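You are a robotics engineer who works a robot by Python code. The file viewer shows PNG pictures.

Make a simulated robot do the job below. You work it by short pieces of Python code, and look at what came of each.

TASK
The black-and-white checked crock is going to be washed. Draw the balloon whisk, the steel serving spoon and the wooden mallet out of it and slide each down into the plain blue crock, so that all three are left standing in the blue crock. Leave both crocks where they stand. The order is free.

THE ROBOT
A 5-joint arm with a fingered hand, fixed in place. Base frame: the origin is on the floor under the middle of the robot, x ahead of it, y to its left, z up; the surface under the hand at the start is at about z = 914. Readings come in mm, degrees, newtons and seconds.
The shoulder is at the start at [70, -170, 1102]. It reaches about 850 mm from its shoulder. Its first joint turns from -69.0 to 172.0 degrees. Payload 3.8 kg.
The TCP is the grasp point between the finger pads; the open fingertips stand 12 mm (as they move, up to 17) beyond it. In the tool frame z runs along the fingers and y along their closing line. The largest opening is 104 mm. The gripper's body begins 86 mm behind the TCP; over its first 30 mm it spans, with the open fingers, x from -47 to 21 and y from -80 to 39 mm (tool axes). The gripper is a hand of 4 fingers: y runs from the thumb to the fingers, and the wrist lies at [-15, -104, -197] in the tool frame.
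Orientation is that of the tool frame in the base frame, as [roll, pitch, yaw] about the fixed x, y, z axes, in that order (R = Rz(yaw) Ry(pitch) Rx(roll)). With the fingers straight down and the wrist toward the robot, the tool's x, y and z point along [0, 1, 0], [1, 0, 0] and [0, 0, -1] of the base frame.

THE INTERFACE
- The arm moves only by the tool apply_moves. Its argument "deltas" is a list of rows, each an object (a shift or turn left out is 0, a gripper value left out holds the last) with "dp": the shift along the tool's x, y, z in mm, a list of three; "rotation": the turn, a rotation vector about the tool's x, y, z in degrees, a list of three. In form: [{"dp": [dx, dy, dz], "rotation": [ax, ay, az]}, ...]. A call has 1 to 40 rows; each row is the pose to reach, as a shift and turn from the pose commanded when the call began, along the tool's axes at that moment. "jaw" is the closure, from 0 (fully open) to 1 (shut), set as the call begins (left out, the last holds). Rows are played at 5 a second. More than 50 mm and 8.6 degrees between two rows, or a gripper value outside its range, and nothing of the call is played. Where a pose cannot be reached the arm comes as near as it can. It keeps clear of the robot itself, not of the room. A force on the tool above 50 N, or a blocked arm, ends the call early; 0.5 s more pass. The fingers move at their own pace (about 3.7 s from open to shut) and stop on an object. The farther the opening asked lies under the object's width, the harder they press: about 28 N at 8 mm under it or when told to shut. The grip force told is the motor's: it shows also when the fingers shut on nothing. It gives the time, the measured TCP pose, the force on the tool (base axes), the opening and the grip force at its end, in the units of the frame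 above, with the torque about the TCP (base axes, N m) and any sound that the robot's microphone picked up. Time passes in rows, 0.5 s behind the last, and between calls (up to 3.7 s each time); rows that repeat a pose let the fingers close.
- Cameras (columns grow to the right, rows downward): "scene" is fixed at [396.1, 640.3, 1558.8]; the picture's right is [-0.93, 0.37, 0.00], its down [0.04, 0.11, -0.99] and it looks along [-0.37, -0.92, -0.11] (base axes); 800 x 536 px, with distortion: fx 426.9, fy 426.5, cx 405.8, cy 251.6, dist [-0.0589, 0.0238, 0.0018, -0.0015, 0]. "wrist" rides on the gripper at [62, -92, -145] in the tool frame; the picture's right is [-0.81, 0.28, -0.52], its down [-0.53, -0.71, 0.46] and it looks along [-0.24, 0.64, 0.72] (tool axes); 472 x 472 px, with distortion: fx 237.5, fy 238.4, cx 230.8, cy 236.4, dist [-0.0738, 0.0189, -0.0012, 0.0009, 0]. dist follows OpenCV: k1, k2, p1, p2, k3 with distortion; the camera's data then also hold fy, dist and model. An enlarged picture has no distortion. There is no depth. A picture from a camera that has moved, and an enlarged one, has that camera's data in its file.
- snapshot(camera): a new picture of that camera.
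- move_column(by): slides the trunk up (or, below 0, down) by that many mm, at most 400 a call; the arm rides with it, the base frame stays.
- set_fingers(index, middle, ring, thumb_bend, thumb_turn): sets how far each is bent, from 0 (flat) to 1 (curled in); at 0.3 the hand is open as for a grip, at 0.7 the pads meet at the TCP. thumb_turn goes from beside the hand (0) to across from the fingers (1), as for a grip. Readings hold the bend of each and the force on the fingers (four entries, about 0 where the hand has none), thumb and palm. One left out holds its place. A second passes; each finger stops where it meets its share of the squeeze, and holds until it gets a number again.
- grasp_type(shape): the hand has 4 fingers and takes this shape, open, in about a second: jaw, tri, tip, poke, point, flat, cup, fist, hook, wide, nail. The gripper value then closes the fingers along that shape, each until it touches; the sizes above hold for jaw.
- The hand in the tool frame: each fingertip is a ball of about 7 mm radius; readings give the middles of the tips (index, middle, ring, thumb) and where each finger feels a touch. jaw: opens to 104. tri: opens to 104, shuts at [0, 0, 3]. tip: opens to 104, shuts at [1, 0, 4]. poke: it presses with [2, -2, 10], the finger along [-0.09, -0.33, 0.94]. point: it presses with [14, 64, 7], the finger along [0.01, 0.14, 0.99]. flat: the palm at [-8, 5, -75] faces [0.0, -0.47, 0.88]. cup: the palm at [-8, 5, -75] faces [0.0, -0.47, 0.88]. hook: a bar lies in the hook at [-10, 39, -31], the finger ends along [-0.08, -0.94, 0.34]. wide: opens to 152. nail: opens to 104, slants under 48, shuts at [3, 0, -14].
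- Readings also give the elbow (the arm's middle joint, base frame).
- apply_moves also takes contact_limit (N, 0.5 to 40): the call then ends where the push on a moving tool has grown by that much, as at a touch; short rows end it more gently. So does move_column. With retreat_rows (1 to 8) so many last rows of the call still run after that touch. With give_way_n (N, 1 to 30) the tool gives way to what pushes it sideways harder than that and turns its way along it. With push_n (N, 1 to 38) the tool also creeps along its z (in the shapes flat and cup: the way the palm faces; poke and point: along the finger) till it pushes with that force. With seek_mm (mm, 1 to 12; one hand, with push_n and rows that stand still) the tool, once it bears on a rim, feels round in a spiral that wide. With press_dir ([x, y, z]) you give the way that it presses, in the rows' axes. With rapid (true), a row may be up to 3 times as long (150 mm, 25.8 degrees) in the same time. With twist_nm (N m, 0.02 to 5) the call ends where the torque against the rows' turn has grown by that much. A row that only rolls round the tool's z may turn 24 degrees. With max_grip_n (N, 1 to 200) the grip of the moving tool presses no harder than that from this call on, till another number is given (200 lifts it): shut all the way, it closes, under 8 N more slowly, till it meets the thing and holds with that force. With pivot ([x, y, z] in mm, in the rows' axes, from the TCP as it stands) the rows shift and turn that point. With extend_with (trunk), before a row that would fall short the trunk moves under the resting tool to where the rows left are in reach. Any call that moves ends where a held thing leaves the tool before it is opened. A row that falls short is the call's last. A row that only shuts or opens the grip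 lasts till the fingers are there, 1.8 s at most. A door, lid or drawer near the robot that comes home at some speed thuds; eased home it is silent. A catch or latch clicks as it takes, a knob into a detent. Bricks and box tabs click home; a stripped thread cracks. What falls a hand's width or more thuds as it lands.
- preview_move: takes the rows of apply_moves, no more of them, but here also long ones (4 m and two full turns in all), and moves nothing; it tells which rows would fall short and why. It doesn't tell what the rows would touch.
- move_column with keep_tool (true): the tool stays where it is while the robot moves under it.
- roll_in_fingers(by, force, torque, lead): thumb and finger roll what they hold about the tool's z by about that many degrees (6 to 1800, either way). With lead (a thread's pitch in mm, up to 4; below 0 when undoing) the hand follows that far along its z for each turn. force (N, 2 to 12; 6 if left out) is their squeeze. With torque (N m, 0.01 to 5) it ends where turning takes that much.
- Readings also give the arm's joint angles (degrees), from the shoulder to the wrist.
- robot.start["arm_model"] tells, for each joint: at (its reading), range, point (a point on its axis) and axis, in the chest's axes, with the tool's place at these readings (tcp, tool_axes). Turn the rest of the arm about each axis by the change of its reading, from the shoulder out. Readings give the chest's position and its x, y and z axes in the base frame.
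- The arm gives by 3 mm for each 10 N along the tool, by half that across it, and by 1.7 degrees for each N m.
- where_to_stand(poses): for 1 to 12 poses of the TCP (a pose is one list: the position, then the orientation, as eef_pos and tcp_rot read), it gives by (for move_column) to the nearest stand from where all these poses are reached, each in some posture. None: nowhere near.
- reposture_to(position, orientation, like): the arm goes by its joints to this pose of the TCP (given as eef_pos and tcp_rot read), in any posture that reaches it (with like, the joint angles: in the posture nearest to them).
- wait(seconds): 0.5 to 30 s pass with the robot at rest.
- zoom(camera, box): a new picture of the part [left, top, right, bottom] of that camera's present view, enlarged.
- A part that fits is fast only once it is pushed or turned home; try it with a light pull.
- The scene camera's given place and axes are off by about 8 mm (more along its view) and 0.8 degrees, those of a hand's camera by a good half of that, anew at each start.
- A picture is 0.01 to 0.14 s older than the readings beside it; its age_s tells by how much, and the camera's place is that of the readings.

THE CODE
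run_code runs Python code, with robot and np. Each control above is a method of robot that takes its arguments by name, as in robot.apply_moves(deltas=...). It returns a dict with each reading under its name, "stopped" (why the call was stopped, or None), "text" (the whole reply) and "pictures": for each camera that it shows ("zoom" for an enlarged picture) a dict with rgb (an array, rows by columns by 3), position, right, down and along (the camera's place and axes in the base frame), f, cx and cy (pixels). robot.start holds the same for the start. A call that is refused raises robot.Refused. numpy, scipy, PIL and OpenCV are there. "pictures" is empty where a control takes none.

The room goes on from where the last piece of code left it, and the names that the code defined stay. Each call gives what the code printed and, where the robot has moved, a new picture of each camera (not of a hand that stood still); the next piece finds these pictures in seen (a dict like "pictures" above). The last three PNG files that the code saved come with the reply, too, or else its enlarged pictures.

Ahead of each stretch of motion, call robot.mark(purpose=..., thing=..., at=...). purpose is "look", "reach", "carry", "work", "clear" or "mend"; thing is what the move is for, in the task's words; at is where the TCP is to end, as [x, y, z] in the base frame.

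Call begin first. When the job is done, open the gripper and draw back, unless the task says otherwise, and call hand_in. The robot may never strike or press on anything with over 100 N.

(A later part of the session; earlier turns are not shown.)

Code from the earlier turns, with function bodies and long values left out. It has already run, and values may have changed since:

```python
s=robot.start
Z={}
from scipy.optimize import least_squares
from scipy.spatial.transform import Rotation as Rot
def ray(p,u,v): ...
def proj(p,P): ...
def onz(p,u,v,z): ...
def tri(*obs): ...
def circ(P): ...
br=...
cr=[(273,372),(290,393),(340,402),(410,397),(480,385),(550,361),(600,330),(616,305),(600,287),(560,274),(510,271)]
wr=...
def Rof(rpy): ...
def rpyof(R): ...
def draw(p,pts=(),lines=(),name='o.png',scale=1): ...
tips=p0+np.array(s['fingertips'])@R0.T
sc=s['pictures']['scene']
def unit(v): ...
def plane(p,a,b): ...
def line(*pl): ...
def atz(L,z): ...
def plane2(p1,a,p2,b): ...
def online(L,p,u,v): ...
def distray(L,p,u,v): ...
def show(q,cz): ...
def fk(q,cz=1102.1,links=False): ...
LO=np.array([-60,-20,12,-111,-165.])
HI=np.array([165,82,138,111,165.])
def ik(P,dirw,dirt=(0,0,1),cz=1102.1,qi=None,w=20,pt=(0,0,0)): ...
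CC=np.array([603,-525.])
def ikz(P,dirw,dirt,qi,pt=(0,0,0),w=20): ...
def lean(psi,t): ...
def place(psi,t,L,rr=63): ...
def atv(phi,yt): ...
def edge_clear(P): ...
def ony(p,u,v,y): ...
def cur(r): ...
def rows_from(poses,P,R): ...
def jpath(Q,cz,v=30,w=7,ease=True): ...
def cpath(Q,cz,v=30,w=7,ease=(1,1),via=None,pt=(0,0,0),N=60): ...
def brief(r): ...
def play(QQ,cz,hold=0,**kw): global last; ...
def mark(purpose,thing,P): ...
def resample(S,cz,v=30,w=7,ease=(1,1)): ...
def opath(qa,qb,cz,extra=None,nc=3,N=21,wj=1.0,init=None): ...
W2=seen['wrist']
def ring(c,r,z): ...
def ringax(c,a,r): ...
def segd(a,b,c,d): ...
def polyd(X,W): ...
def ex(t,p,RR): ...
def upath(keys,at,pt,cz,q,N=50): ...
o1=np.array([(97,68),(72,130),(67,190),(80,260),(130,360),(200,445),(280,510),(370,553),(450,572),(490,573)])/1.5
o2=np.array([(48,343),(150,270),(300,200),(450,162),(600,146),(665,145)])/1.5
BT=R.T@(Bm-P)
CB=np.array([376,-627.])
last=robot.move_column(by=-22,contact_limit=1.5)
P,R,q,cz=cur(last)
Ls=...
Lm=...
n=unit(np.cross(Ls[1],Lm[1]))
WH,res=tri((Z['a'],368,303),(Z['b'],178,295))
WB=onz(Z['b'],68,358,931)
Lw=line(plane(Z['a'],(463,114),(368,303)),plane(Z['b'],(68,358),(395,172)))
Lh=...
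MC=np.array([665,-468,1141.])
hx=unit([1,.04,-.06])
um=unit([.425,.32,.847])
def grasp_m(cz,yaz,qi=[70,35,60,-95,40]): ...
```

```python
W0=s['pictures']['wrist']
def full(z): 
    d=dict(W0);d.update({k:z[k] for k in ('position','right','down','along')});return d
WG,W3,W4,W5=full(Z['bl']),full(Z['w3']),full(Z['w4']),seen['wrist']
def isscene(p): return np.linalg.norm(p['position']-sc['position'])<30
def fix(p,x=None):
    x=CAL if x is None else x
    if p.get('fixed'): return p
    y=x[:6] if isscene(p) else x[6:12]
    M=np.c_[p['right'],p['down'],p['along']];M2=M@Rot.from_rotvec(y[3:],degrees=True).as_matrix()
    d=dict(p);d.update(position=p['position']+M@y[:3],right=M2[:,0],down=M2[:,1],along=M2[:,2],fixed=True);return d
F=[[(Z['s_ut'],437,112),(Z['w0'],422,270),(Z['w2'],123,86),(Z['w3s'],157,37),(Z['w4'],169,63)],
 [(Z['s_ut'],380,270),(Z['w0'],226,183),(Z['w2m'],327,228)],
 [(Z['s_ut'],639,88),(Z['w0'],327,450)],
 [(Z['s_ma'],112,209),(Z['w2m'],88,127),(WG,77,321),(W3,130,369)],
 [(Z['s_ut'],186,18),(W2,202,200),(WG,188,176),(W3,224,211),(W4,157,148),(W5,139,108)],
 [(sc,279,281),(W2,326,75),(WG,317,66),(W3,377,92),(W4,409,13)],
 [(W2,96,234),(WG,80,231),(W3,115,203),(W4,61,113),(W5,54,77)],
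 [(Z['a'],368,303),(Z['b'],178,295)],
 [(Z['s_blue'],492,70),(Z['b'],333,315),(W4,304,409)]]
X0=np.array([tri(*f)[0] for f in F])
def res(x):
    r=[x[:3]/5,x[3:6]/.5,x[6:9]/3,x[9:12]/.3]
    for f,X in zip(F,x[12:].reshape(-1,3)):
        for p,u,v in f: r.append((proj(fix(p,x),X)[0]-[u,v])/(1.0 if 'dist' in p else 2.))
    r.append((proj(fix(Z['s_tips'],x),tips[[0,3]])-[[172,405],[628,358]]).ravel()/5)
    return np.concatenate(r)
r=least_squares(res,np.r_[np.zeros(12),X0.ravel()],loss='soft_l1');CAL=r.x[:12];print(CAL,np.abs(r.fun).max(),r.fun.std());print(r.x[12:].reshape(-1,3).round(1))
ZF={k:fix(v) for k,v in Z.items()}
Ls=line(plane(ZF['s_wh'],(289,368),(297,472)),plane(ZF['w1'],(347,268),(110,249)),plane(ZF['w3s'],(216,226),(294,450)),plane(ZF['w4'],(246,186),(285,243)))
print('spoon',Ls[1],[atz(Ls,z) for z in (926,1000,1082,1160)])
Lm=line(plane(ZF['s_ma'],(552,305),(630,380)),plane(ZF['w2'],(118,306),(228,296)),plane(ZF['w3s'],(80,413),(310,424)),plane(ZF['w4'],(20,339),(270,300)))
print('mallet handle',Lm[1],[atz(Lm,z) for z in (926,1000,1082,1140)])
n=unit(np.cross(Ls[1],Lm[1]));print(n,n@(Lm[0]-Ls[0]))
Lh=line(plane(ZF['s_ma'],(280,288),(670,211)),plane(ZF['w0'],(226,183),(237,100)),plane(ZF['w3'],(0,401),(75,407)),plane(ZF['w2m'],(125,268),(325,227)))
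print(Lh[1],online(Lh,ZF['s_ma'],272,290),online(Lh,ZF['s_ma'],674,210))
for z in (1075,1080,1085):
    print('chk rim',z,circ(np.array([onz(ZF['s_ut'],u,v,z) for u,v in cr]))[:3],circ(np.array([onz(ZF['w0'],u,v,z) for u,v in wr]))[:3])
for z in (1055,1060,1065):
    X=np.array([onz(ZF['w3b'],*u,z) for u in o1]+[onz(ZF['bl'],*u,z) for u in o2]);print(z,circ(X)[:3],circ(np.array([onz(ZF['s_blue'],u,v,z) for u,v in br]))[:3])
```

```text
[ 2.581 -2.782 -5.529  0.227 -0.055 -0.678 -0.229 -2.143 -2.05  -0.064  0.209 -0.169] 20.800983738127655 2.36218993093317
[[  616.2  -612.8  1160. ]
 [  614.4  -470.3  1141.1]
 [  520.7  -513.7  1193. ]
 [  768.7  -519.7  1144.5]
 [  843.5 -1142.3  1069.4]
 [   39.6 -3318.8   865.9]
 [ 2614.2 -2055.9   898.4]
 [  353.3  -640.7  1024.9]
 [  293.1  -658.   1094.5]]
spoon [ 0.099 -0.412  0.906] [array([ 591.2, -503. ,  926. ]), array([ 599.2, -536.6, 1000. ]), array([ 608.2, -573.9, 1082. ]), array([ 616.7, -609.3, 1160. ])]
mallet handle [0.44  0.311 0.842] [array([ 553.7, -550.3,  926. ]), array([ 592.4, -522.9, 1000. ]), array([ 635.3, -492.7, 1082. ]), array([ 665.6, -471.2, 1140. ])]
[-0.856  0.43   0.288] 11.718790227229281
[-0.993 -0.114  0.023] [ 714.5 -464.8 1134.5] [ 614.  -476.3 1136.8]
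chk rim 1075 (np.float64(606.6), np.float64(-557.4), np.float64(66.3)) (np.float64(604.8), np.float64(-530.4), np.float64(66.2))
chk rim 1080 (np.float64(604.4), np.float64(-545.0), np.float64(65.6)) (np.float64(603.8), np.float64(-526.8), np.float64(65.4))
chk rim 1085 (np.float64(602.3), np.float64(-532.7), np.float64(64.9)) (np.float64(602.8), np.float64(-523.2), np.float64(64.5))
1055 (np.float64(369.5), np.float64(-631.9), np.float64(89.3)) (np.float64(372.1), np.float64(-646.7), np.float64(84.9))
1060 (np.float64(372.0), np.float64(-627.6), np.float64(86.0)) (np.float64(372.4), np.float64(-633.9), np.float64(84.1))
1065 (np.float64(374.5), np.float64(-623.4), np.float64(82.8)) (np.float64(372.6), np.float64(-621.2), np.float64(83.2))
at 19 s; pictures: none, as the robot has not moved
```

```python
CB=np.array([374,-627.])
MC=np.array([665,-469,1139.]);hx=unit([1,.08,-.04]);um=unit([.435,.315,.845]);GM=np.array([3,0,-5.])
def mgrasp(c2,th,yaz,MC):
    def f(q):
        p,R=fk(q,c2);return np.r_[p+R@GM-MC,np.degrees(np.arctan2(R[1,1],R[0,1]))-yaz,np.degrees(np.arcsin(R[:,2]@hx))-th]
    return least_squares(f,[70,35,60,-95,40],bounds=(LO,HI)).x
for c2,th,yaz in ((1130,30,-65),(1160,27,-64)):
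    qq=mgrasp(c2,th,yaz,MC);p,R_=fk(qq,c2);am_=R_.T@um;bm=GM-252*am_;ht=R_.T@hx
    print(c2,show(qq,c2),am_)
    for B,a in [([580,-527,1000],lean(35,28)),([592,-522,1060],lean(35,24)),([585,-528,1110],lean(40,22)),([500,-590,1110],lean(40,20)),([420,-630,1090],lean(40,20))]:
        qq,e1,e=ik(np.array(B),a,am_,c2,qq,pt=bm);print('   ',B,round(e1+e),show(qq,c2),(fk(qq)[1]@am_).round(2))
    for psi,t,B in ((35,24,[392,-642,928]),(20,22,[395,-640,928]),(5,20,[398,-635,928])):
        for c3 in (1030,1000,970):
            q2,e1,e=ik(np.array(B),lean(psi,t),am_,c3,qq,pt=bm);R2=fk(q2)[1];print('   put',psi,c3,round(e1+e),show(q2,c3),(R2@am_).round(2),(R2@ht).round(2))
Z['a']=robot.zoom(camera='scene',box=[60,355,160,420])['pictures']['zoom']
```

```text
1130 q [ 70.  32.  77. -98.  47.] yaz -65 y [ 0.42 -0.9   0.15] z [ 0.46  0.07 -0.88] elbow [ 352. -347. 1059.] wrist [ 519. -396. 1285.] [ 0.85   0.028 -0.526]
    [580, -527, 1000] 0 q [ 86.  29.  63. -98.  43.] yaz -62 y [ 0.47 -0.88  0.09] z [ 0.48  0.17 -0.86] elbow [ 369. -333. 1140.] wrist [ 521. -408. 1369.] [0.38 0.27 0.88]
    [592, -522, 1060] 0 q [101.  28.  47. -95.  40.] yaz -59 y [ 0.52 -0.85  0.06] z [ 0.51  0.25 -0.82] elbow [ 359. -329. 1214.] wrist [ 512. -430. 1432.] [0.33 0.23 0.91]
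    [585, -528, 1110] 0 q [112.  28.  36. -93.  35.] yaz -55 y [ 0.57 -0.82  0.07] z [ 0.52  0.29 -0.8 ] elbow [ 337. -330. 1269.] wrist [ 487. -447. 1481.] [0.29 0.24 0.93]
    [500, -590, 1110] 3 q [129.  38.  12. -90.  22.] yaz -49 y [ 0.66 -0.75 -0.03] z [ 0.44  0.41 -0.8 ] elbow [ 259. -376. 1324.] wrist [ 413. -549. 1490.] [0.31 0.2  0.93]
    [420, -630, 1090] 5 q [133.  45.  12. -98.  13.] yaz -45 y [ 0.7  -0.71 -0.09] z [ 0.37  0.47 -0.8 ] elbow [ 224. -410. 1316.] wrist [ 350. -610. 1475.] [0.34 0.18 0.92]
   put 35 1030 10 q [125.  48.  12. -98.  12.] yaz -47 y [ 0.66 -0.72 -0.21] z [ 0.26  0.48 -0.84] elbow [ 240. -420. 1185.] wrist [ 380. -630. 1320.] [0.48 0.15 0.87] [ 0.91  0.4  -0.08]
   put 35 1000 6 q [ 130.   47.   12. -100.   10.] yaz -43 y [ 0.72 -0.68 -0.16] z [ 0.28  0.49 -0.83] elbow [ 228. -419. 1171.] wrist [ 356. -627. 1318.] [0.41 0.19 0.89] [ 0.89  0.45 -0.03]
   put 35 970 1 q [ 135.   47.   12. -102.    7.] yaz -40 y [ 0.76 -0.64 -0.1 ] z [ 0.31  0.49 -0.82] elbow [ 214. -416. 1156.] wrist [ 330. -623. 1314.] [0.35 0.23 0.91] [0.87 0.5  0.01]
   put 20 1030 6 q [126.  49.  12. -96.  17.] yaz -52 y [ 0.6  -0.77 -0.2 ] z [ 0.35  0.48 -0.8 ] elbow [ 231. -427. 1185.] wrist [ 363. -641. 1319.] [0.44 0.07 0.89] [ 0.95  0.31 -0.02]
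   put 20 1000 2 q [131.  49.  12. -98.  14.] yaz -48 y [ 0.66 -0.74 -0.15] z [ 0.37  0.49 -0.79] elbow [ 219. -425. 1170.] wrist [ 339. -638. 1316.] [0.38 0.11 0.92] [0.93 0.36 0.03]
   put 20 970 0 q [ 131.   47.   19. -101.   15.] yaz -50 y [ 0.64 -0.76 -0.11] z [ 0.41  0.46 -0.79] elbow [ 224. -419. 1143.] wrist [ 326. -624. 1313.] [0.35 0.13 0.93] [0.94 0.34 0.05]
   put 5 1030 5 q [127.  51.  12. -94.  21.] yaz -57 y [ 0.53 -0.82 -0.22] z [ 0.43  0.48 -0.76] elbow [ 223. -432. 1184.] wrist [ 347. -652. 1316.] [ 0.4  -0.01  0.91] [0.98 0.21 0.04]
   put 5 1000 0 q [132.  50.  12. -96.  18.] yaz -53 y [ 0.59 -0.79 -0.17] z [ 0.45  0.5  -0.74] elbow [ 211. -430. 1168.] wrist [ 324. -648. 1313.] [0.35 0.03 0.94] [0.96 0.27 0.09]
   put 5 970 0 q [ 126.   48.   26. -101.   24.] yaz -60 y [ 0.5  -0.86 -0.13] z [ 0.51  0.41 -0.76] elbow [ 234. -423. 1128.] wrist [ 321. -623. 1312.] [0.34 0.03 0.94] [0.98 0.17 0.09]
1160 q [ 67.  32.  77. -98.  46.] yaz -64 y [ 0.43 -0.89  0.14] z [ 0.41  0.06 -0.91] elbow [ 348. -347. 1074.] wrist [ 525. -395. 1292.] [ 0.823  0.028 -0.568]
    [580, -527, 1000] 0 q [ 82.  29.  65. -99.  42.] yaz -61 y [ 0.48 -0.87  0.09] z [ 0.44  0.15 -0.88] elbow [ 368. -334. 1150.] wrist [ 528. -406. 1375.] [0.38 0.27 0.88]
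    [592, -522, 1060] 0 q [ 95.  28.  52. -97.  40.] yaz -59 y [ 0.51 -0.86  0.06] z [ 0.48  0.22 -0.85] elbow [ 365. -331. 1217.] wrist [ 518. -425. 1438.] [0.33 0.23 0.91]
    [585, -528, 1110] 0 q [104.  29.  46. -97.  36.] yaz -57 y [ 0.54 -0.84  0.08] z [ 0.5   0.25 -0.83] elbow [ 352. -332. 1260.] wrist [ 492. -436. 1485.] [0.29 0.24 0.93]
    [500, -590, 1110] 0 q [  93.   39.   73. -107.   42.] yaz -72 y [ 0.3  -0.94  0.17] z [ 0.61  0.06 -0.79] elbow [ 332. -383. 1204.] wrist [ 404. -453. 1470.] [0.26 0.22 0.94]
    [420, -630, 1090] 0 q [  80.   50.   93. -113.   52.] yaz -88 y [ 0.03 -0.97  0.25] z [ 0.65 -0.17 -0.74] elbow [ 288. -431. 1154.] wrist [ 345. -443. 1433.] [0.26 0.22 0.94]
   put 35 1030 3 q [  74.   53.   93. -113.   53.] yaz -90 y [-0.01 -0.97  0.25] z [ 0.57 -0.21 -0.8 ] elbow [ 274. -441. 1004.] wrist [ 359. -453. 1276.] [0.36 0.2  0.91] [ 0.93 -0.33  0.17]
   put 35 1000 4 q [  86.   50.   82. -113.   44.] yaz -84 y [ 0.11 -0.98  0.18] z [ 0.56 -0.09 -0.82] elbow [ 288. -431. 1015.] wrist [ 350. -481. 1289.] [0.36 0.18 0.92] [ 0.96 -0.23  0.13]
   put 35 970 3 q [  98.   48.   72. -113.   34.] yaz -75 y [ 0.26 -0.96  0.13] z [ 0.54  0.03 -0.84] elbow [ 293. -420. 1030.] wrist [ 338. -507. 1297.] [0.36 0.19 0.91] [ 0.99 -0.09  0.09]
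   put 20 1030 0 q [  79.   53.   86. -113.   53.] yaz -91 y [-0.02 -0.98  0.17] z [ 0.57 -0.15 -0.81] elbow [ 277. -439. 1019.] wrist [ 361. -478. 1289.] [0.35 0.13 0.93] [ 0.92 -0.35  0.15]
   put 20 1000 0 q [  89.   50.   78. -113.   44.] yaz -84 y [ 0.1  -0.99  0.13] z [ 0.57 -0.05 -0.82] elbow [ 288. -430. 1027.] wrist [ 349. -499. 1296.] [0.35 0.13 0.93] [ 0.96 -0.24  0.13]
   put 20 970 0 q [ 103.   48.   63. -112.   33.] yaz -74 y [ 0.28 -0.96  0.06] z [ 0.54  0.11 -0.83] elbow [ 287. -420. 1049.] wrist [ 336. -533. 1306.] [0.35 0.13 0.93] [ 0.99 -0.08  0.09]
   put 5 1030 0 q [  84.   52.   77. -112.   52.] yaz -91 y [-0.02 -1.    0.07] z [ 0.58 -0.07 -0.81] elbow [ 279. -438. 1040.] wrist [ 360. -510. 1303.] [0.34 0.03 0.94] [ 0.92 -0.37  0.13]
   put 5 1000 0 q [  96.   50.   67. -111.   43.] yaz -83 y [ 0.12 -0.99  0.02] z [ 0.58  0.05 -0.82] elbow [ 283. -430. 1052.] wrist [ 346. -536. 1309.] [0.34 0.03 0.94] [ 0.96 -0.24  0.11]
   put 5 970 1 q [ 116.   48.   42. -107.   28.] yaz -67 y [ 0.39 -0.92 -0.08] z [ 0.53  0.29 -0.8 ] elbow [ 262. -421. 1097.] wrist [ 326. -591. 1316.] [0.33 0.04 0.94] [0.99 0.03 0.1 ]
at 19 s; pictures: 048_zoom.png
```

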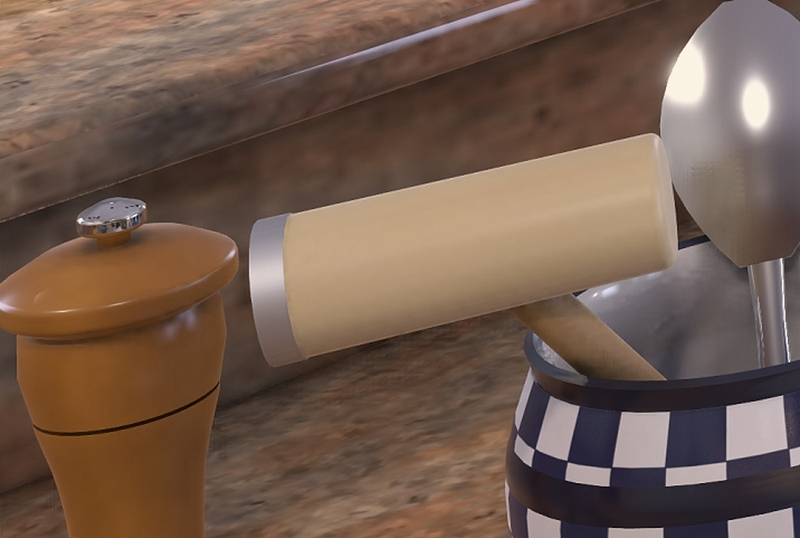

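```python
Z['s_ma2']=Z['a'];ZF['s_ma2']=fix(Z['a'])
P,R,q,cz=cur(last)
mark('clear','balloon whisk',P+[0,0,1160-cz])
last=robot.move_column(by=float(1160-cz));brief(last)
P,R,q,cz=cur(last)
W6=seen6=robot.snapshot(camera='wrist')['pictures']['wrist']
Lh=line(plane(ZF['s_ma2'],(277,290),(663,202)),plane(ZF['w3'],(0,401),(75,407)))
e1,e2=online(Lh,ZF['s_ma2'],266,292),online(Lh,ZF['s_ma2'],666,201);print(Lh[1],e1,e2)
MC=(e1+e2)/2;hx=unit(e1-e2)
qg=mgrasp(cz,27,-64,MC);pg,Rg=fk(qg,cz);AT_M=Rg.T@um;print(show(qg,cz),AT_M,Rg.T@hx)
qp,_,e=ik(pg-70*Rg[:,2],Rg[:,2],(0,0,1),cz,qg);print(qp,e)
S=opath(q,qp,cz,extra=lambda t,p,R:[max(0,1260-p[2])*(t<.72)*2])
QQ=resample(S,cz,v=32)
for qq in QQ:
    p,RR=fk(qq,cz);print(p.round(),(p+RR@[-28,55,0]).round(),(p+RR@[0,-55,2]).round(),qq.round(),fk(qq,cz,1)[2][2].round())
```

```text
{'time': 21.6, 'stopped': None, 'eef_pos': [373.7, -712.6, 1327.0], 'tcp_rot': [-170.1, -41.1, 0.9], 'wrist_force': [-0.1, -0.7, 0.0], 'ft_torque': [0.02, -0.01, 0.0], 'opening': 20.8, 'grip_force': 0.0, 'bend': [0.62, 0.62, 0.63, 0.62, 1.0], 'finger forces': [0.0, 0.0, 0.1, 0.0, 0.0, 0.0], 'fingertips': [[6.7, 16.6, 4.2], [-11.1, 17.3, 4.8], [-26.8, 18.3, 0.0], [0.5, -17.4, 2.9]], 'joint angles': [114.9, 60.3, 0.0, 49.0, 0.0, -108.1, 32.9], 'chest position': [1.5, -1.5, 1159.2]}
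[-0.987 -0.147  0.072] [ 715.9 -464.7 1133.3] [ 616.6 -479.6 1140.5]
q [ 69.  31.  73. -99.  45.] yaz -64 y [ 0.44 -0.89  0.1 ] z [ 0.38  0.09 -0.92] elbow [ 352. -346. 1085.] wrist [ 533. -403. 1297.] [ 0.812 -0.012 -0.584] [0.842 0.291 0.454]
[  77.097   32.655   73.403 -105.004   39.758] 0.0
[ 382. -705. 1325.] [ 368. -760. 1300.] [ 376. -651. 1330.] [ 113.   60.   50. -109.   33.] [ 216. -462. 1255.]
[ 399. -692. 1320.] [ 385. -747. 1297.] [ 392. -638. 1325.] [ 111.   58.   51. -110.   33.] [ 228. -457. 1251.]
[ 424. -673. 1314.] [ 410. -729. 1293.] [ 416. -619. 1318.] [ 107.   56.   54. -111.   34.] [ 244. -450. 1244.]
[ 448. -654. 1308.] [ 435. -711. 1288.] [ 438. -600. 1311.] [ 104.   53.   56. -112.   34.] [ 260. -441. 1237.]
[ 472. -635. 1301.] [ 460. -693. 1283.] [ 461. -581. 1303.] [ 101.   51.   58. -112.   35.] [ 275. -433. 1229.]
[ 495. -615. 1293.] [ 485. -674. 1278.] [ 483. -562. 1294.] [  98.   48.   60. -112.   35.] [ 289. -423. 1220.]
[ 518. -596. 1284.] [ 509. -655. 1270.] [ 504. -543. 1283.] [  95.   46.   62. -112.   36.] [ 302. -414. 1209.]
[ 540. -576. 1273.] [ 533. -636. 1261.] [ 524. -523. 1271.] [  92.   44.   65. -112.   37.] [ 314. -404. 1197.]
[ 561. -556. 1260.] [ 556. -617. 1250.] [ 543. -504. 1257.] [  89.   41.   67. -111.   37.] [ 325. -394. 1184.]
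[ 581. -537. 1246.] [ 578. -598. 1237.] [ 562. -485. 1242.] [  86.   39.   69. -110.   38.] [ 335. -384. 1170.]
[ 601. -518. 1231.] [ 599. -579. 1223.] [ 580. -467. 1225.] [  83.   37.   70. -109.   39.] [ 343. -374. 1156.]
[ 620. -499. 1214.] [ 620. -560. 1208.] [ 597. -449. 1207.] [  80.   35.   72. -107.   39.] [ 349. -363. 1141.]
[ 633. -486. 1202.] [ 635. -547. 1197.] [ 609. -437. 1194.] [  78.   33.   73. -106.   40.] [ 353. -356. 1130.]
[ 639. -479. 1196.] [ 642. -541. 1191.] [ 614. -431. 1188.] [  77.   33.   73. -105.   40.] [ 355. -353. 1124.]
at 22 s; pictures: scene, wrist
```

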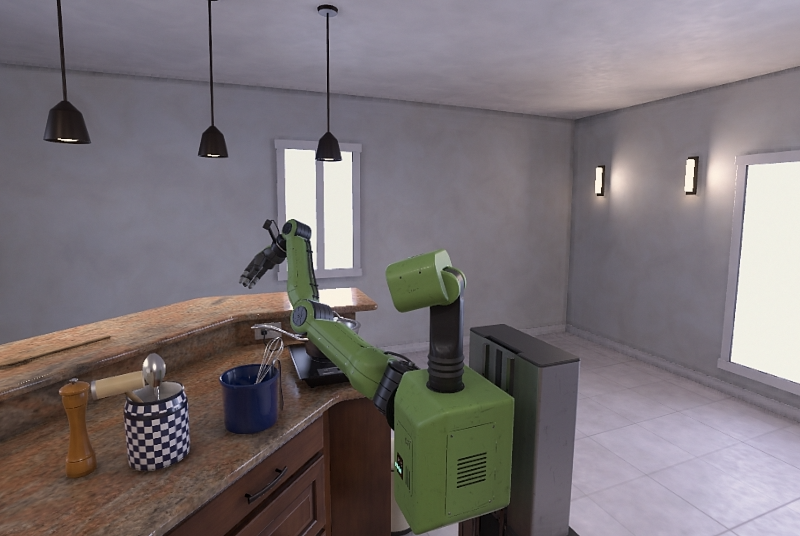

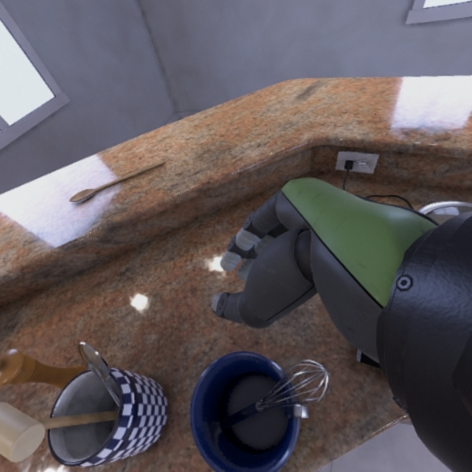

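```python
Z['w6']=robot.zoom(camera='wrist',box=[0,322,150,472])['pictures']['zoom'];ZF['w6']=fix(Z['w6'])
mark('reach','wooden mallet',pg)
play(QQ,cz,jaw=0.24)
ZF['w7']=fix(robot.zoom(camera='wrist',box=[110,200,370,460])['pictures']['zoom'])
L=[ringax(e1,hx,20.5),ringax(e2,hx,20.5),[MC,MC-250*um]]
draw(ZF['w7'],[MC],L,name='a.png',scale=2);draw(ZF['w6'],[MC],L,name='b.png',scale=2)
```

```text
{'time': 24.7, 'stopped': None, 'eef_pos': [638.8, -477.9, 1195.6], 'tcp_rot': [173.3, -22.1, 30.0], 'wrist_force': [0.0, -0.9, 0.1], 'ft_torque': [-0.03, -0.03, 0.02], 'opening': 79.4, 'grip_force': 0.0, 'bend': [0.4, 0.4, 0.39, 0.4, 0.99], 'finger forces': [0.1, 0.0, 0.0, 0.2, 0.0, 0.1], 'fingertips': [[6.2, 46.8, 3.7], [-10.9, 46.8, 4.4], [-27.9, 46.7, -0.2], [0.3, -47.6, 3.2]], 'joint angles': [76.8, 32.7, 0.0, 73.8, 0.0, -105.1, 40.0], 'chest position': [1.5, -1.1, 1159.3]}
  > joints allow a turn about the tool's z of: [0.0, 0.0]
err [-0.3  1.3 -0. ] [-0.1  0.   0.2] model [0.2 1.1 0.8] [-0.   0.   0.1]
at 25 s; pictures: scene, wrist, a.png, b.png
```

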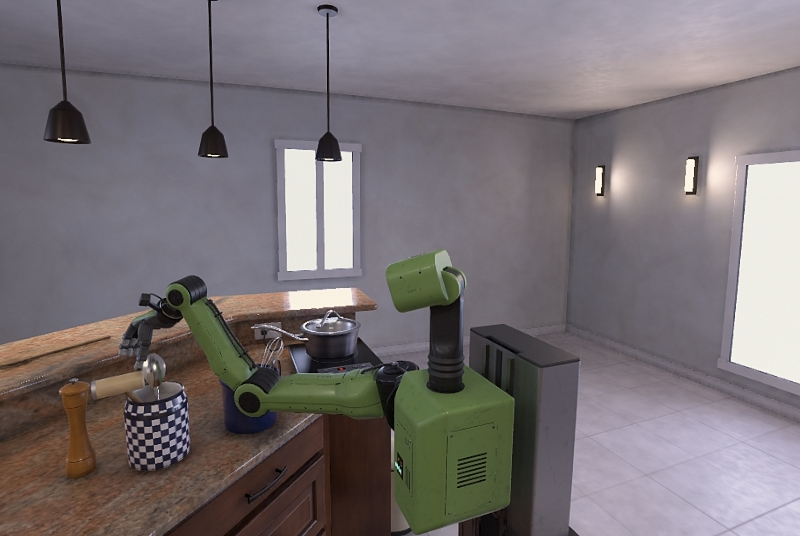

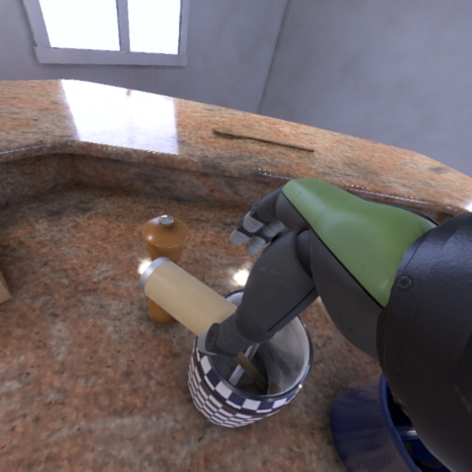

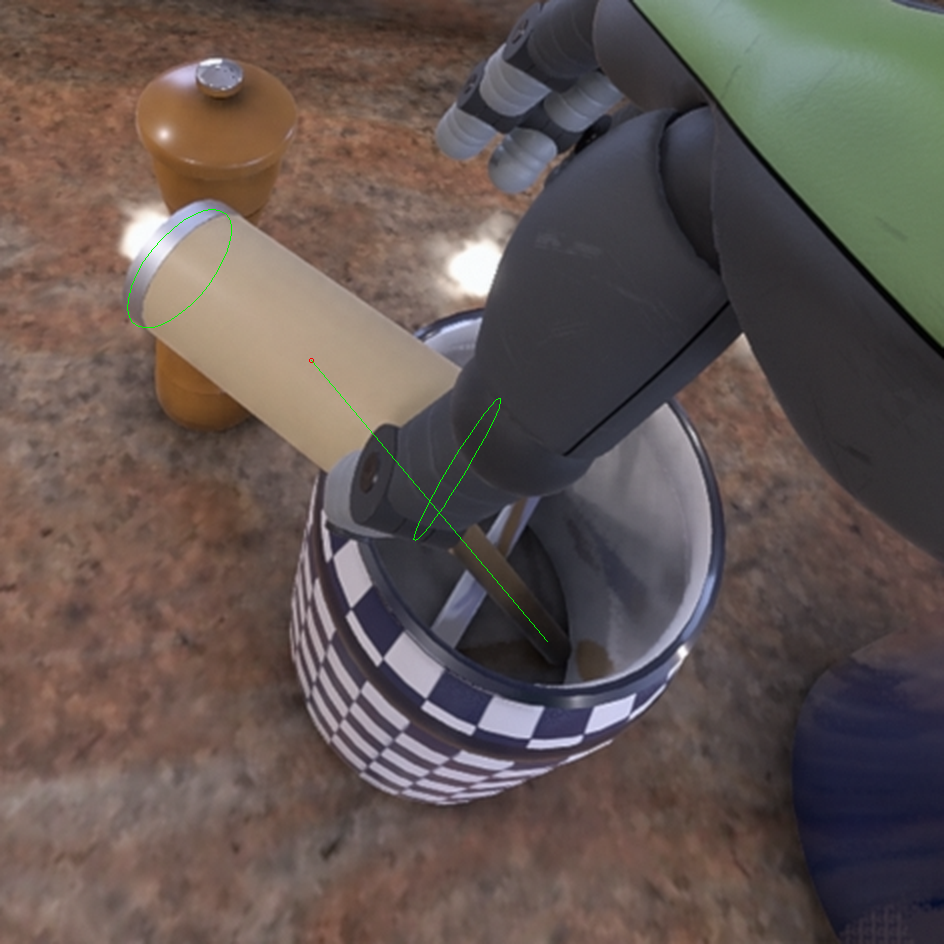

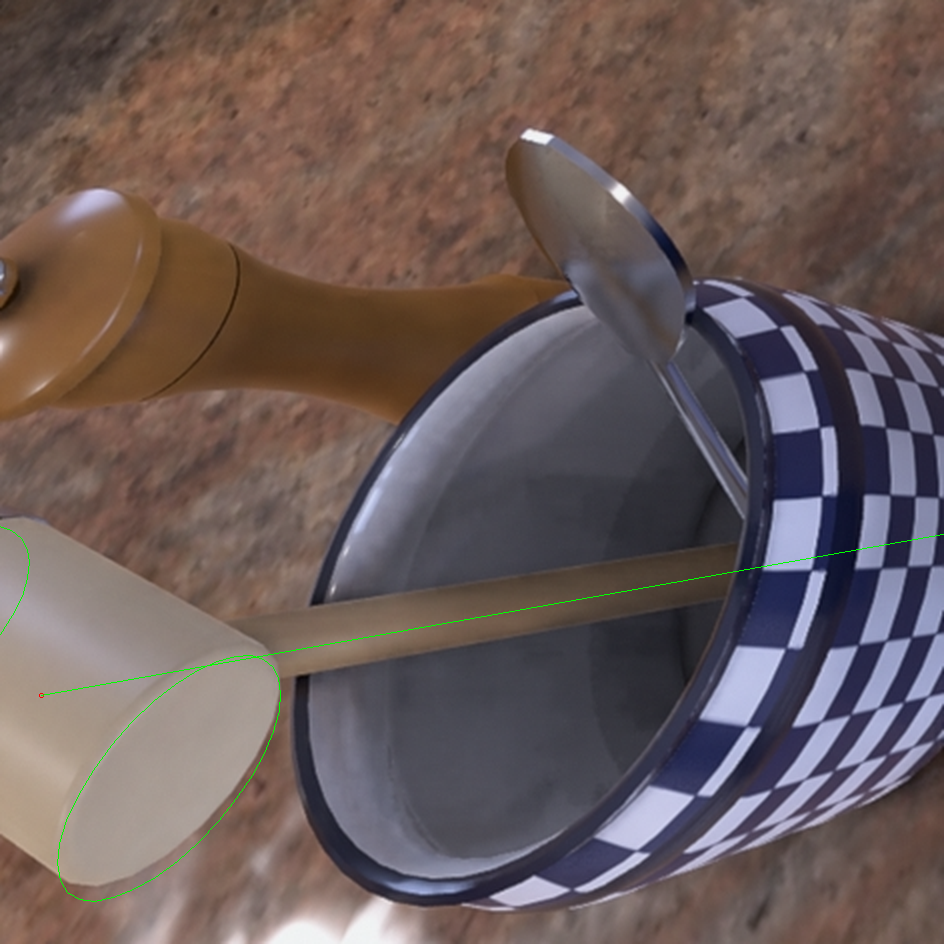

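```python
MC=MC+[0,-1.5,0];MF=onz(ZF['w7'],280,328,930);um=unit(MC-MF);print(MF,np.linalg.norm(MC-MF),um)
P,R,q,cz=cur(last)
qg=mgrasp(cz,27,-65,MC)
QQ=resample(opath(q,qg,cz,nc=2,wj=.3),cz,v=16)
play(QQ,cz)
if last['stopped'] is None and max(last['finger forces'])<1:
    play([qg],cz,hold=2,jaw=0.85,max_grip_n=20)
ZF['a']=fix(robot.zoom(camera='scene',box=[60,330,200,425])['pictures']['zoom'])
ZF['b']=fix(robot.zoom(camera='wrist',box=[120,180,380,440])['pictures']['zoom'])
```

```text
[ 549.84  -548.708  930.   ] 248.98291986946177 [0.468 0.301 0.831]
{'time': 26.7, 'stopped': None, 'eef_pos': [666.3, -476.0, 1131.7], 'tcp_rot': [175.5, -22.5, 27.0], 'wrist_force': [0.0, -0.5, 0.6], 'ft_torque': [0.01, -0.01, -0.01], 'opening': 79.4, 'grip_force': 0.0, 'bend': [0.4, 0.4, 0.39, 0.4, 0.99], 'finger forces': [0.0, 0.0, 0.0, 0.0, 0.1, 0.0], 'fingertips': [[6.2, 46.8, 3.7], [-10.9, 46.8, 4.4], [-27.9, 46.7, -0.2], [0.3, -47.6, 3.2]], 'joint angles': [70.2, 31.3, 0.0, 71.6, 0.0, -99.1, 46.2], 'chest position': [1.4, -1.1, 1159.3]}
  > joints allow a turn about the tool's z of: [0.0, 0.0]
err [ 0.6 -1.6  0.6] [ 0.1 -0.1 -0.3] model [-0.2 -1.5  0.6] [ 0.1 -0.1 -0.1]
{'time': 27.8, 'stopped': None, 'eef_pos': [665.7, -473.6, 1131.4], 'tcp_rot': [175.6, -22.6, 26.8], 'wrist_force': [-0.9, -0.3, -0.2], 'ft_torque': [0.01, -0.03, -0.02], 'opening': 34.3, 'grip_force': 20.3, 'bend': [0.58, 0.6, 0.61, 0.56, 1.0], 'finger forces': [1.9, 0.1, 0.1, 0.0, 1.8, 0.0], 'fingertips': [[5.6, 23.2, 4.1], [-10.5, 20.6, 2.8], [-27.1, 18.8, -0.5], [0.9, -27.8, 2.9]], 'joint angles': [69.9, 31.3, 0.0, 72.2, 0.0, -99.5, 46.4], 'chest position': [1.6, -1.2, 1159.2]}
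  > mean force: [0.08, 0.16, 0.03]
  > touch: [[7.7, 18.1, 2.7], -, -, [-0.3, -23.1, -2.0]]
  > joints allow a turn about the tool's z of: [0.0, 0.0]
err [0.  0.8 0.3] [ 0.1 -0.  -0.1] model [ 0.4 -0.3  0.9] [0.1 0.  0. ]
at 28 s; pictures: scene, wrist, 058_zoom.png, 059_zoom.png
```

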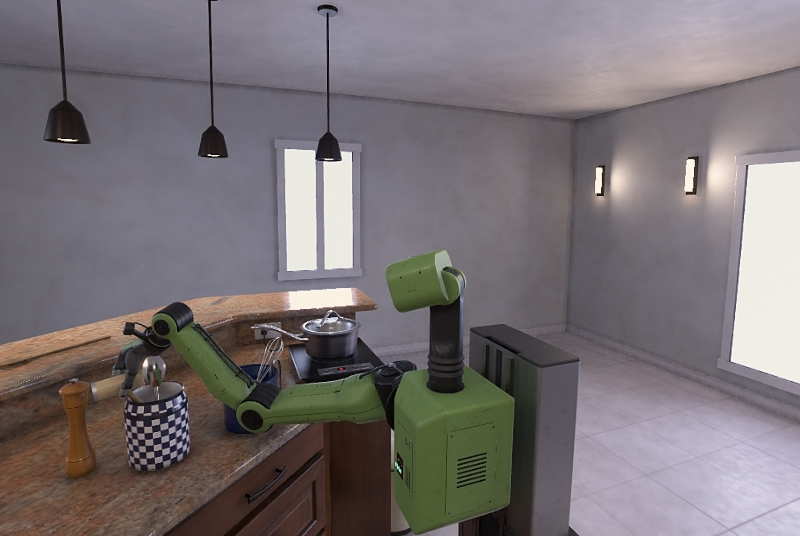

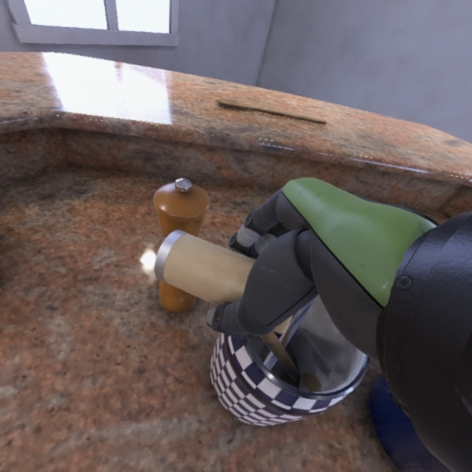

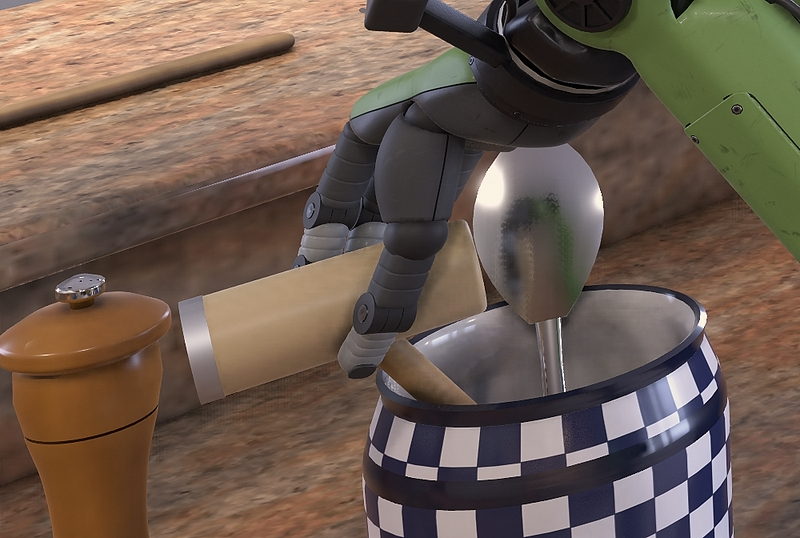

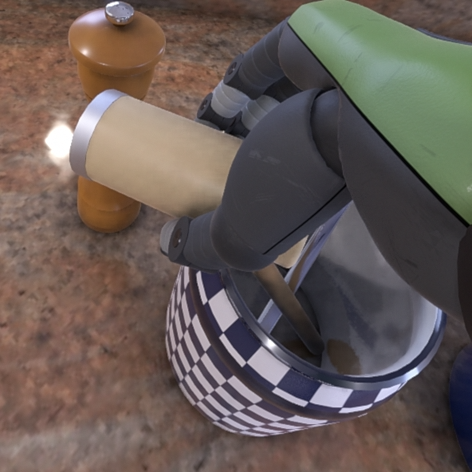

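```python
r=robot.snapshot(camera='wrist');print(r['text'])
if 'finger forces' not in r:
    last=robot.wait(seconds=0.5);brief(last)
ZF['a']=fix(robot.zoom(camera='scene',box=[60,330,200,425])['pictures']['zoom'])
ZF['b']=fix(robot.zoom(camera='wrist',box=[120,180,380,440])['pictures']['zoom'])
```

```text
taken
{'time': 28.3, 'stopped': None, 'eef_pos': [665.8, -473.6, 1131.3], 'tcp_rot': [175.5, -22.4, 26.9], 'wrist_force': [-0.1, -0.7, -0.1], 'ft_torque': [0.0, -0.02, 0.0], 'opening': 21.4, 'grip_force': 19.5, 'bend': [0.71, 0.67, 0.63, 0.64, 1.0], 'finger forces': [4.1, 0.0, 0.3, 0.0, 4.6, 0.0], 'fingertips': [[5.3, 6.3, 0.1], [-11.5, 13.5, 2.6], [-26.8, 15.8, 0.3], [0.3, -4.7, -1.8]], 'joint angles': [69.9, 31.3, 0.0, 72.2, 0.0, -99.4, 46.4], 'chest position': [1.5, -1.3, 1159.2]}
  > mean force: [0.02, 0.09, -0.06]
  > touch: [[7.9, 23.1, -40.3], -, [-30.0, 25.9, -55.1], [1.7, -17.5, -32.2]]
at 28 s; pictures: scene, wrist, 063_zoom.png, 064_zoom.png
```

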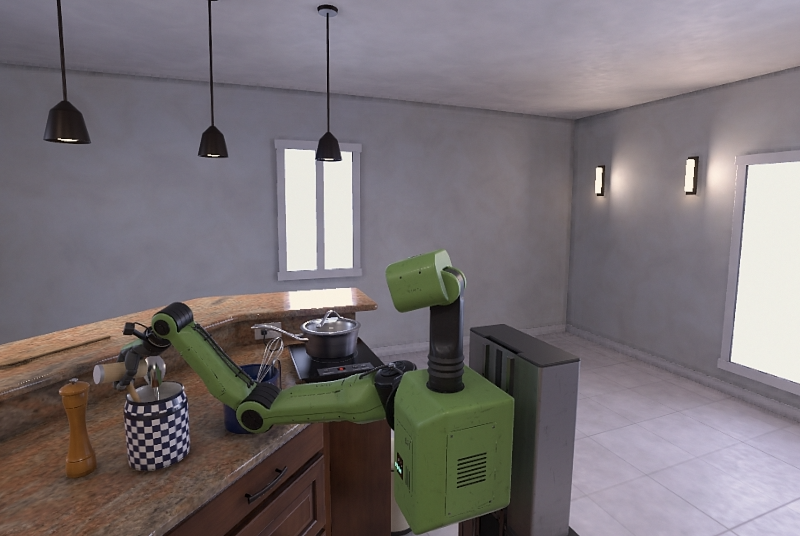

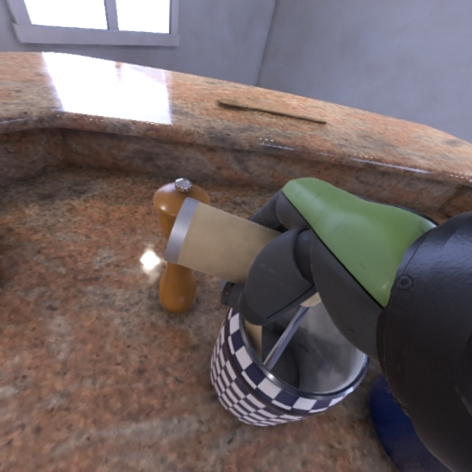

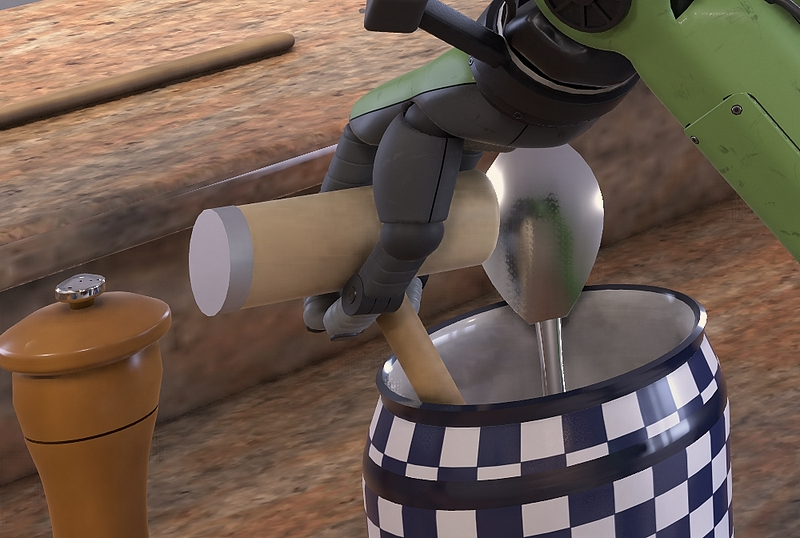

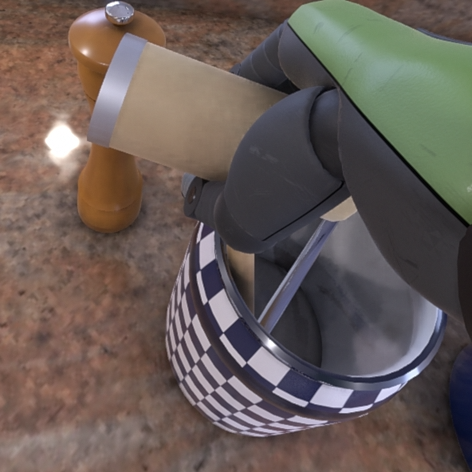

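```python
P,R,q,cz=cur(last)
ZF['a']=fix(robot.zoom(camera='scene',box=[80,345,180,415])['pictures']['zoom'])
ZF['b']=fix(robot.zoom(camera='wrist',box=[150,185,350,385])['pictures']['zoom'])
draw(ZF['a'],name='a.png');draw(ZF['b'],name='b.png',scale=2)
```

```text
at 28 s; pictures: a.png, b.png
```

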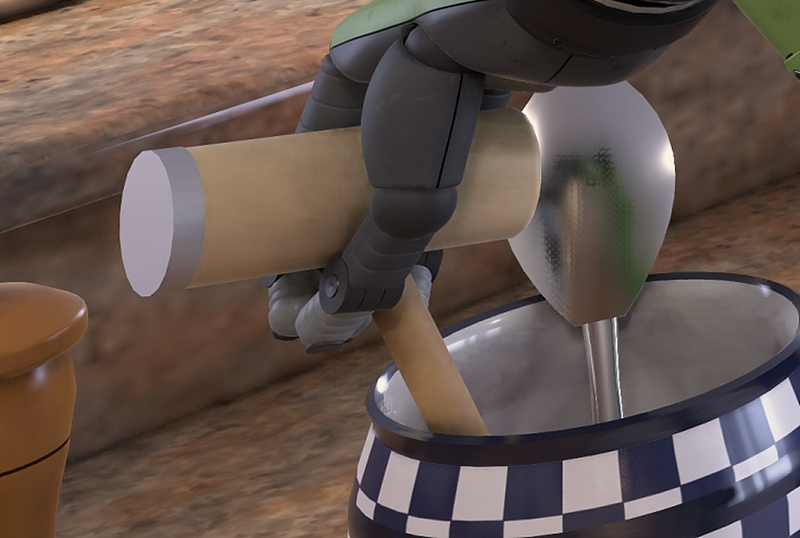

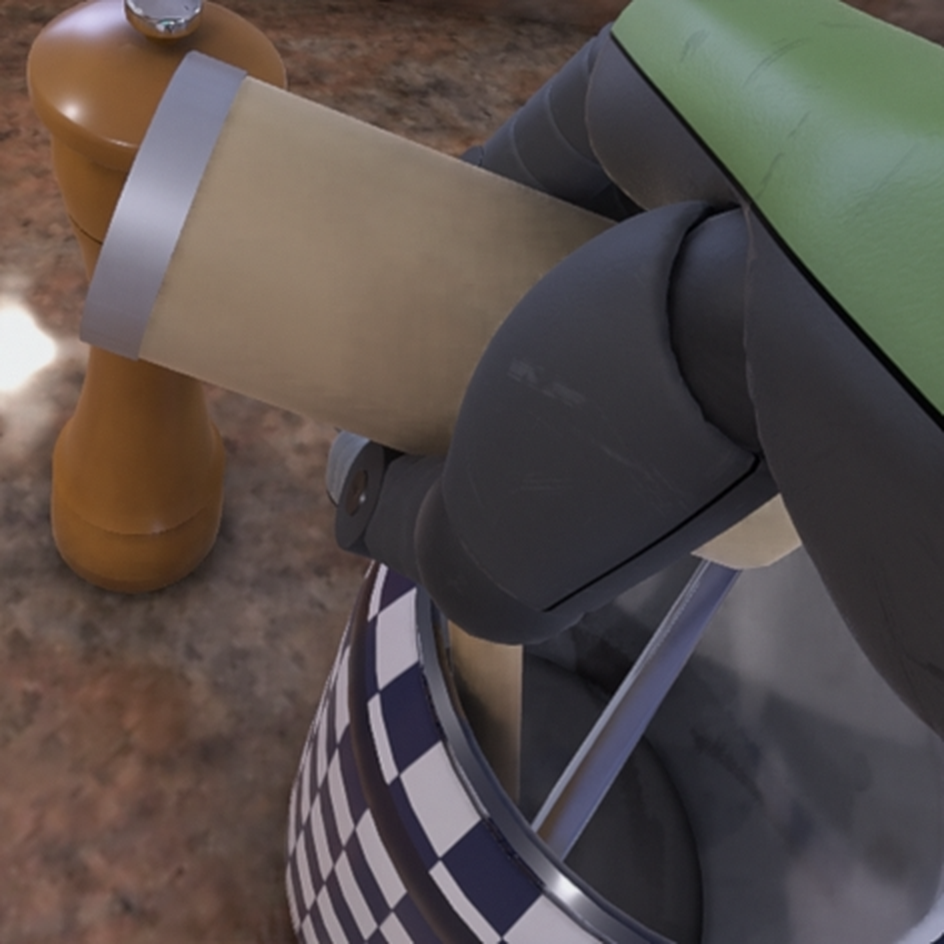

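```python
e1,rs=tri((ZF['a'],146,223),(ZF['b'],68,98));print(e1,rs)
Lh=line(plane(ZF['a'],(146,223),(510,173)),plane(ZF['b'],(68,98),(245,163)));hx=Lh[1]*np.sign(Lh[1][0]);MC=e1-50.5*hx;print(hx,MC,R.T@(MC-P))
Lm=line(plane(ZF['a'],(400,310),(458,433)),plane(ZF['b'],(241,325),(245,390)));print(Lm[1],[atz(Lm,z) for z in (935,1000,1082,1165)])
um=unit(MC-atz(Lm,1020));MF=MC-249*um;print(um,MF,um@hx,np.linalg.norm(MF[:2]-CC))
AT_M=R.T@um;BM=R.T@(MF-P);HT=R.T@hx;print(AT_M)
draw(ZF['b'],[MC,MF],[ringax(e1,hx,20.5),[MC,MF]],name='b.png',scale=1.5);draw(ZF['a'],[MC,MF],[ringax(e1,hx,20.5),[MC,MF]],name='a.png')
S=upath([(MF,um),([590,-505,1010],lean(25,20)),([590,-515,1070],lean(25,19)),([582,-522,1115],lean(25,18))],AT_M,BM,cz,q)
QQ=resample(S,cz,v=17,w=3)
for qq in QQ:
    p,RR=fk(qq,cz);a=RR@AT_M;B=p+RR@BM;X=B+a*(1082-B[2])/a[2]
    print(B.round(),a.round(2),(RR@HT).round(2),qq.round(),p.round(),round(np.linalg.norm(X[:2]-CC)),round(segd(B,B+200*a,atz(Ls,926),atz(Ls,1160))))
```

```text
[ 702.2 -451.5 1176.5] [0.0, 0.0]
[0.844 0.515 0.154] [ 659.6   -477.483 1168.73 ] [  7.527   3.589 -37.216]
[0.255 0.134 0.958] [array([ 592.1, -501.2,  935. ]), array([ 609.4, -492.1, 1000. ]), array([ 631.2, -480.7, 1082. ]), array([ 653.4, -469.1, 1165. ])]
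[0.288 0.076 0.955] [ 587.848 -496.527  931.054] 0.42929315180984545 32.25371976713983
[ 0.633  0.122 -0.764]
[ 588. -497.  937.] [0.29 0.08 0.95] [0.83 0.53 0.15] [  71.   31.   71. -100.   45.] [ 667. -472. 1137.] 51 11
[ 589. -498.  949.] [0.3  0.1  0.95] [0.82 0.56 0.14] [  73.   31.   69. -100.   42.] [ 668. -469. 1148.] 49 15
[ 589. -500.  967.] [0.3  0.12 0.94] [0.79 0.6  0.12] [  77.   30.   67. -100.   39.] [ 670. -466. 1164.] 46 20
[ 590. -502.  984.] [0.31 0.14 0.94] [0.77 0.63 0.11] [  80.   29.   64. -100.   36.] [ 671. -464. 1181.] 42 26
[ 590. -504. 1001.] [0.31 0.14 0.94] [0.75 0.65 0.11] [  84.   29.   60. -100.   33.] [ 671. -464. 1198.] 36 31
[ 590. -506. 1018.] [0.31 0.14 0.94] [0.73 0.67 0.11] [  88.   29.   56. -100.   31.] [ 671. -466. 1214.] 30 36
[ 590. -509. 1034.] [0.31 0.14 0.94] [0.71 0.69 0.12] [ 92.  29.  51. -99.  29.] [ 670. -468. 1231.] 24 41
[ 590. -512. 1050.] [0.3  0.14 0.94] [0.69 0.71 0.13] [ 96.  29.  46. -98.  27.] [ 668. -471. 1247.] 18 45
[ 590. -514. 1066.] [0.3  0.14 0.95] [0.66 0.74 0.14] [101.  29.  39. -96.  24.] [ 667. -474. 1264.] 15 50
[ 590. -516. 1078.] [0.29 0.14 0.95] [0.63 0.76 0.15] [107.  29.  30. -93.  21.] [ 665. -475. 1276.] 15 53
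[ 589. -518. 1087.] [0.28 0.14 0.95] [0.59 0.79 0.16] [112.  29.  22. -90.  18.] [ 662. -476. 1286.] 17 56
[ 586. -520. 1100.] [0.27 0.14 0.95] [0.59 0.79 0.17] [114.  30.  22. -91.  18.] [ 655. -477. 1301.] 23 61
[ 583. -521. 1110.] [0.25 0.14 0.96] [0.58 0.79 0.18] [115.  30.  23. -91.  18.] [ 650. -478. 1311.] 27 65
[ 582. -522. 1115.] [0.25 0.14 0.96] [0.58 0.79 0.18] [115.  30.  23. -92.  17.] [ 647. -479. 1316.] 30 67
at 28 s; pictures: b.png, a.png
```

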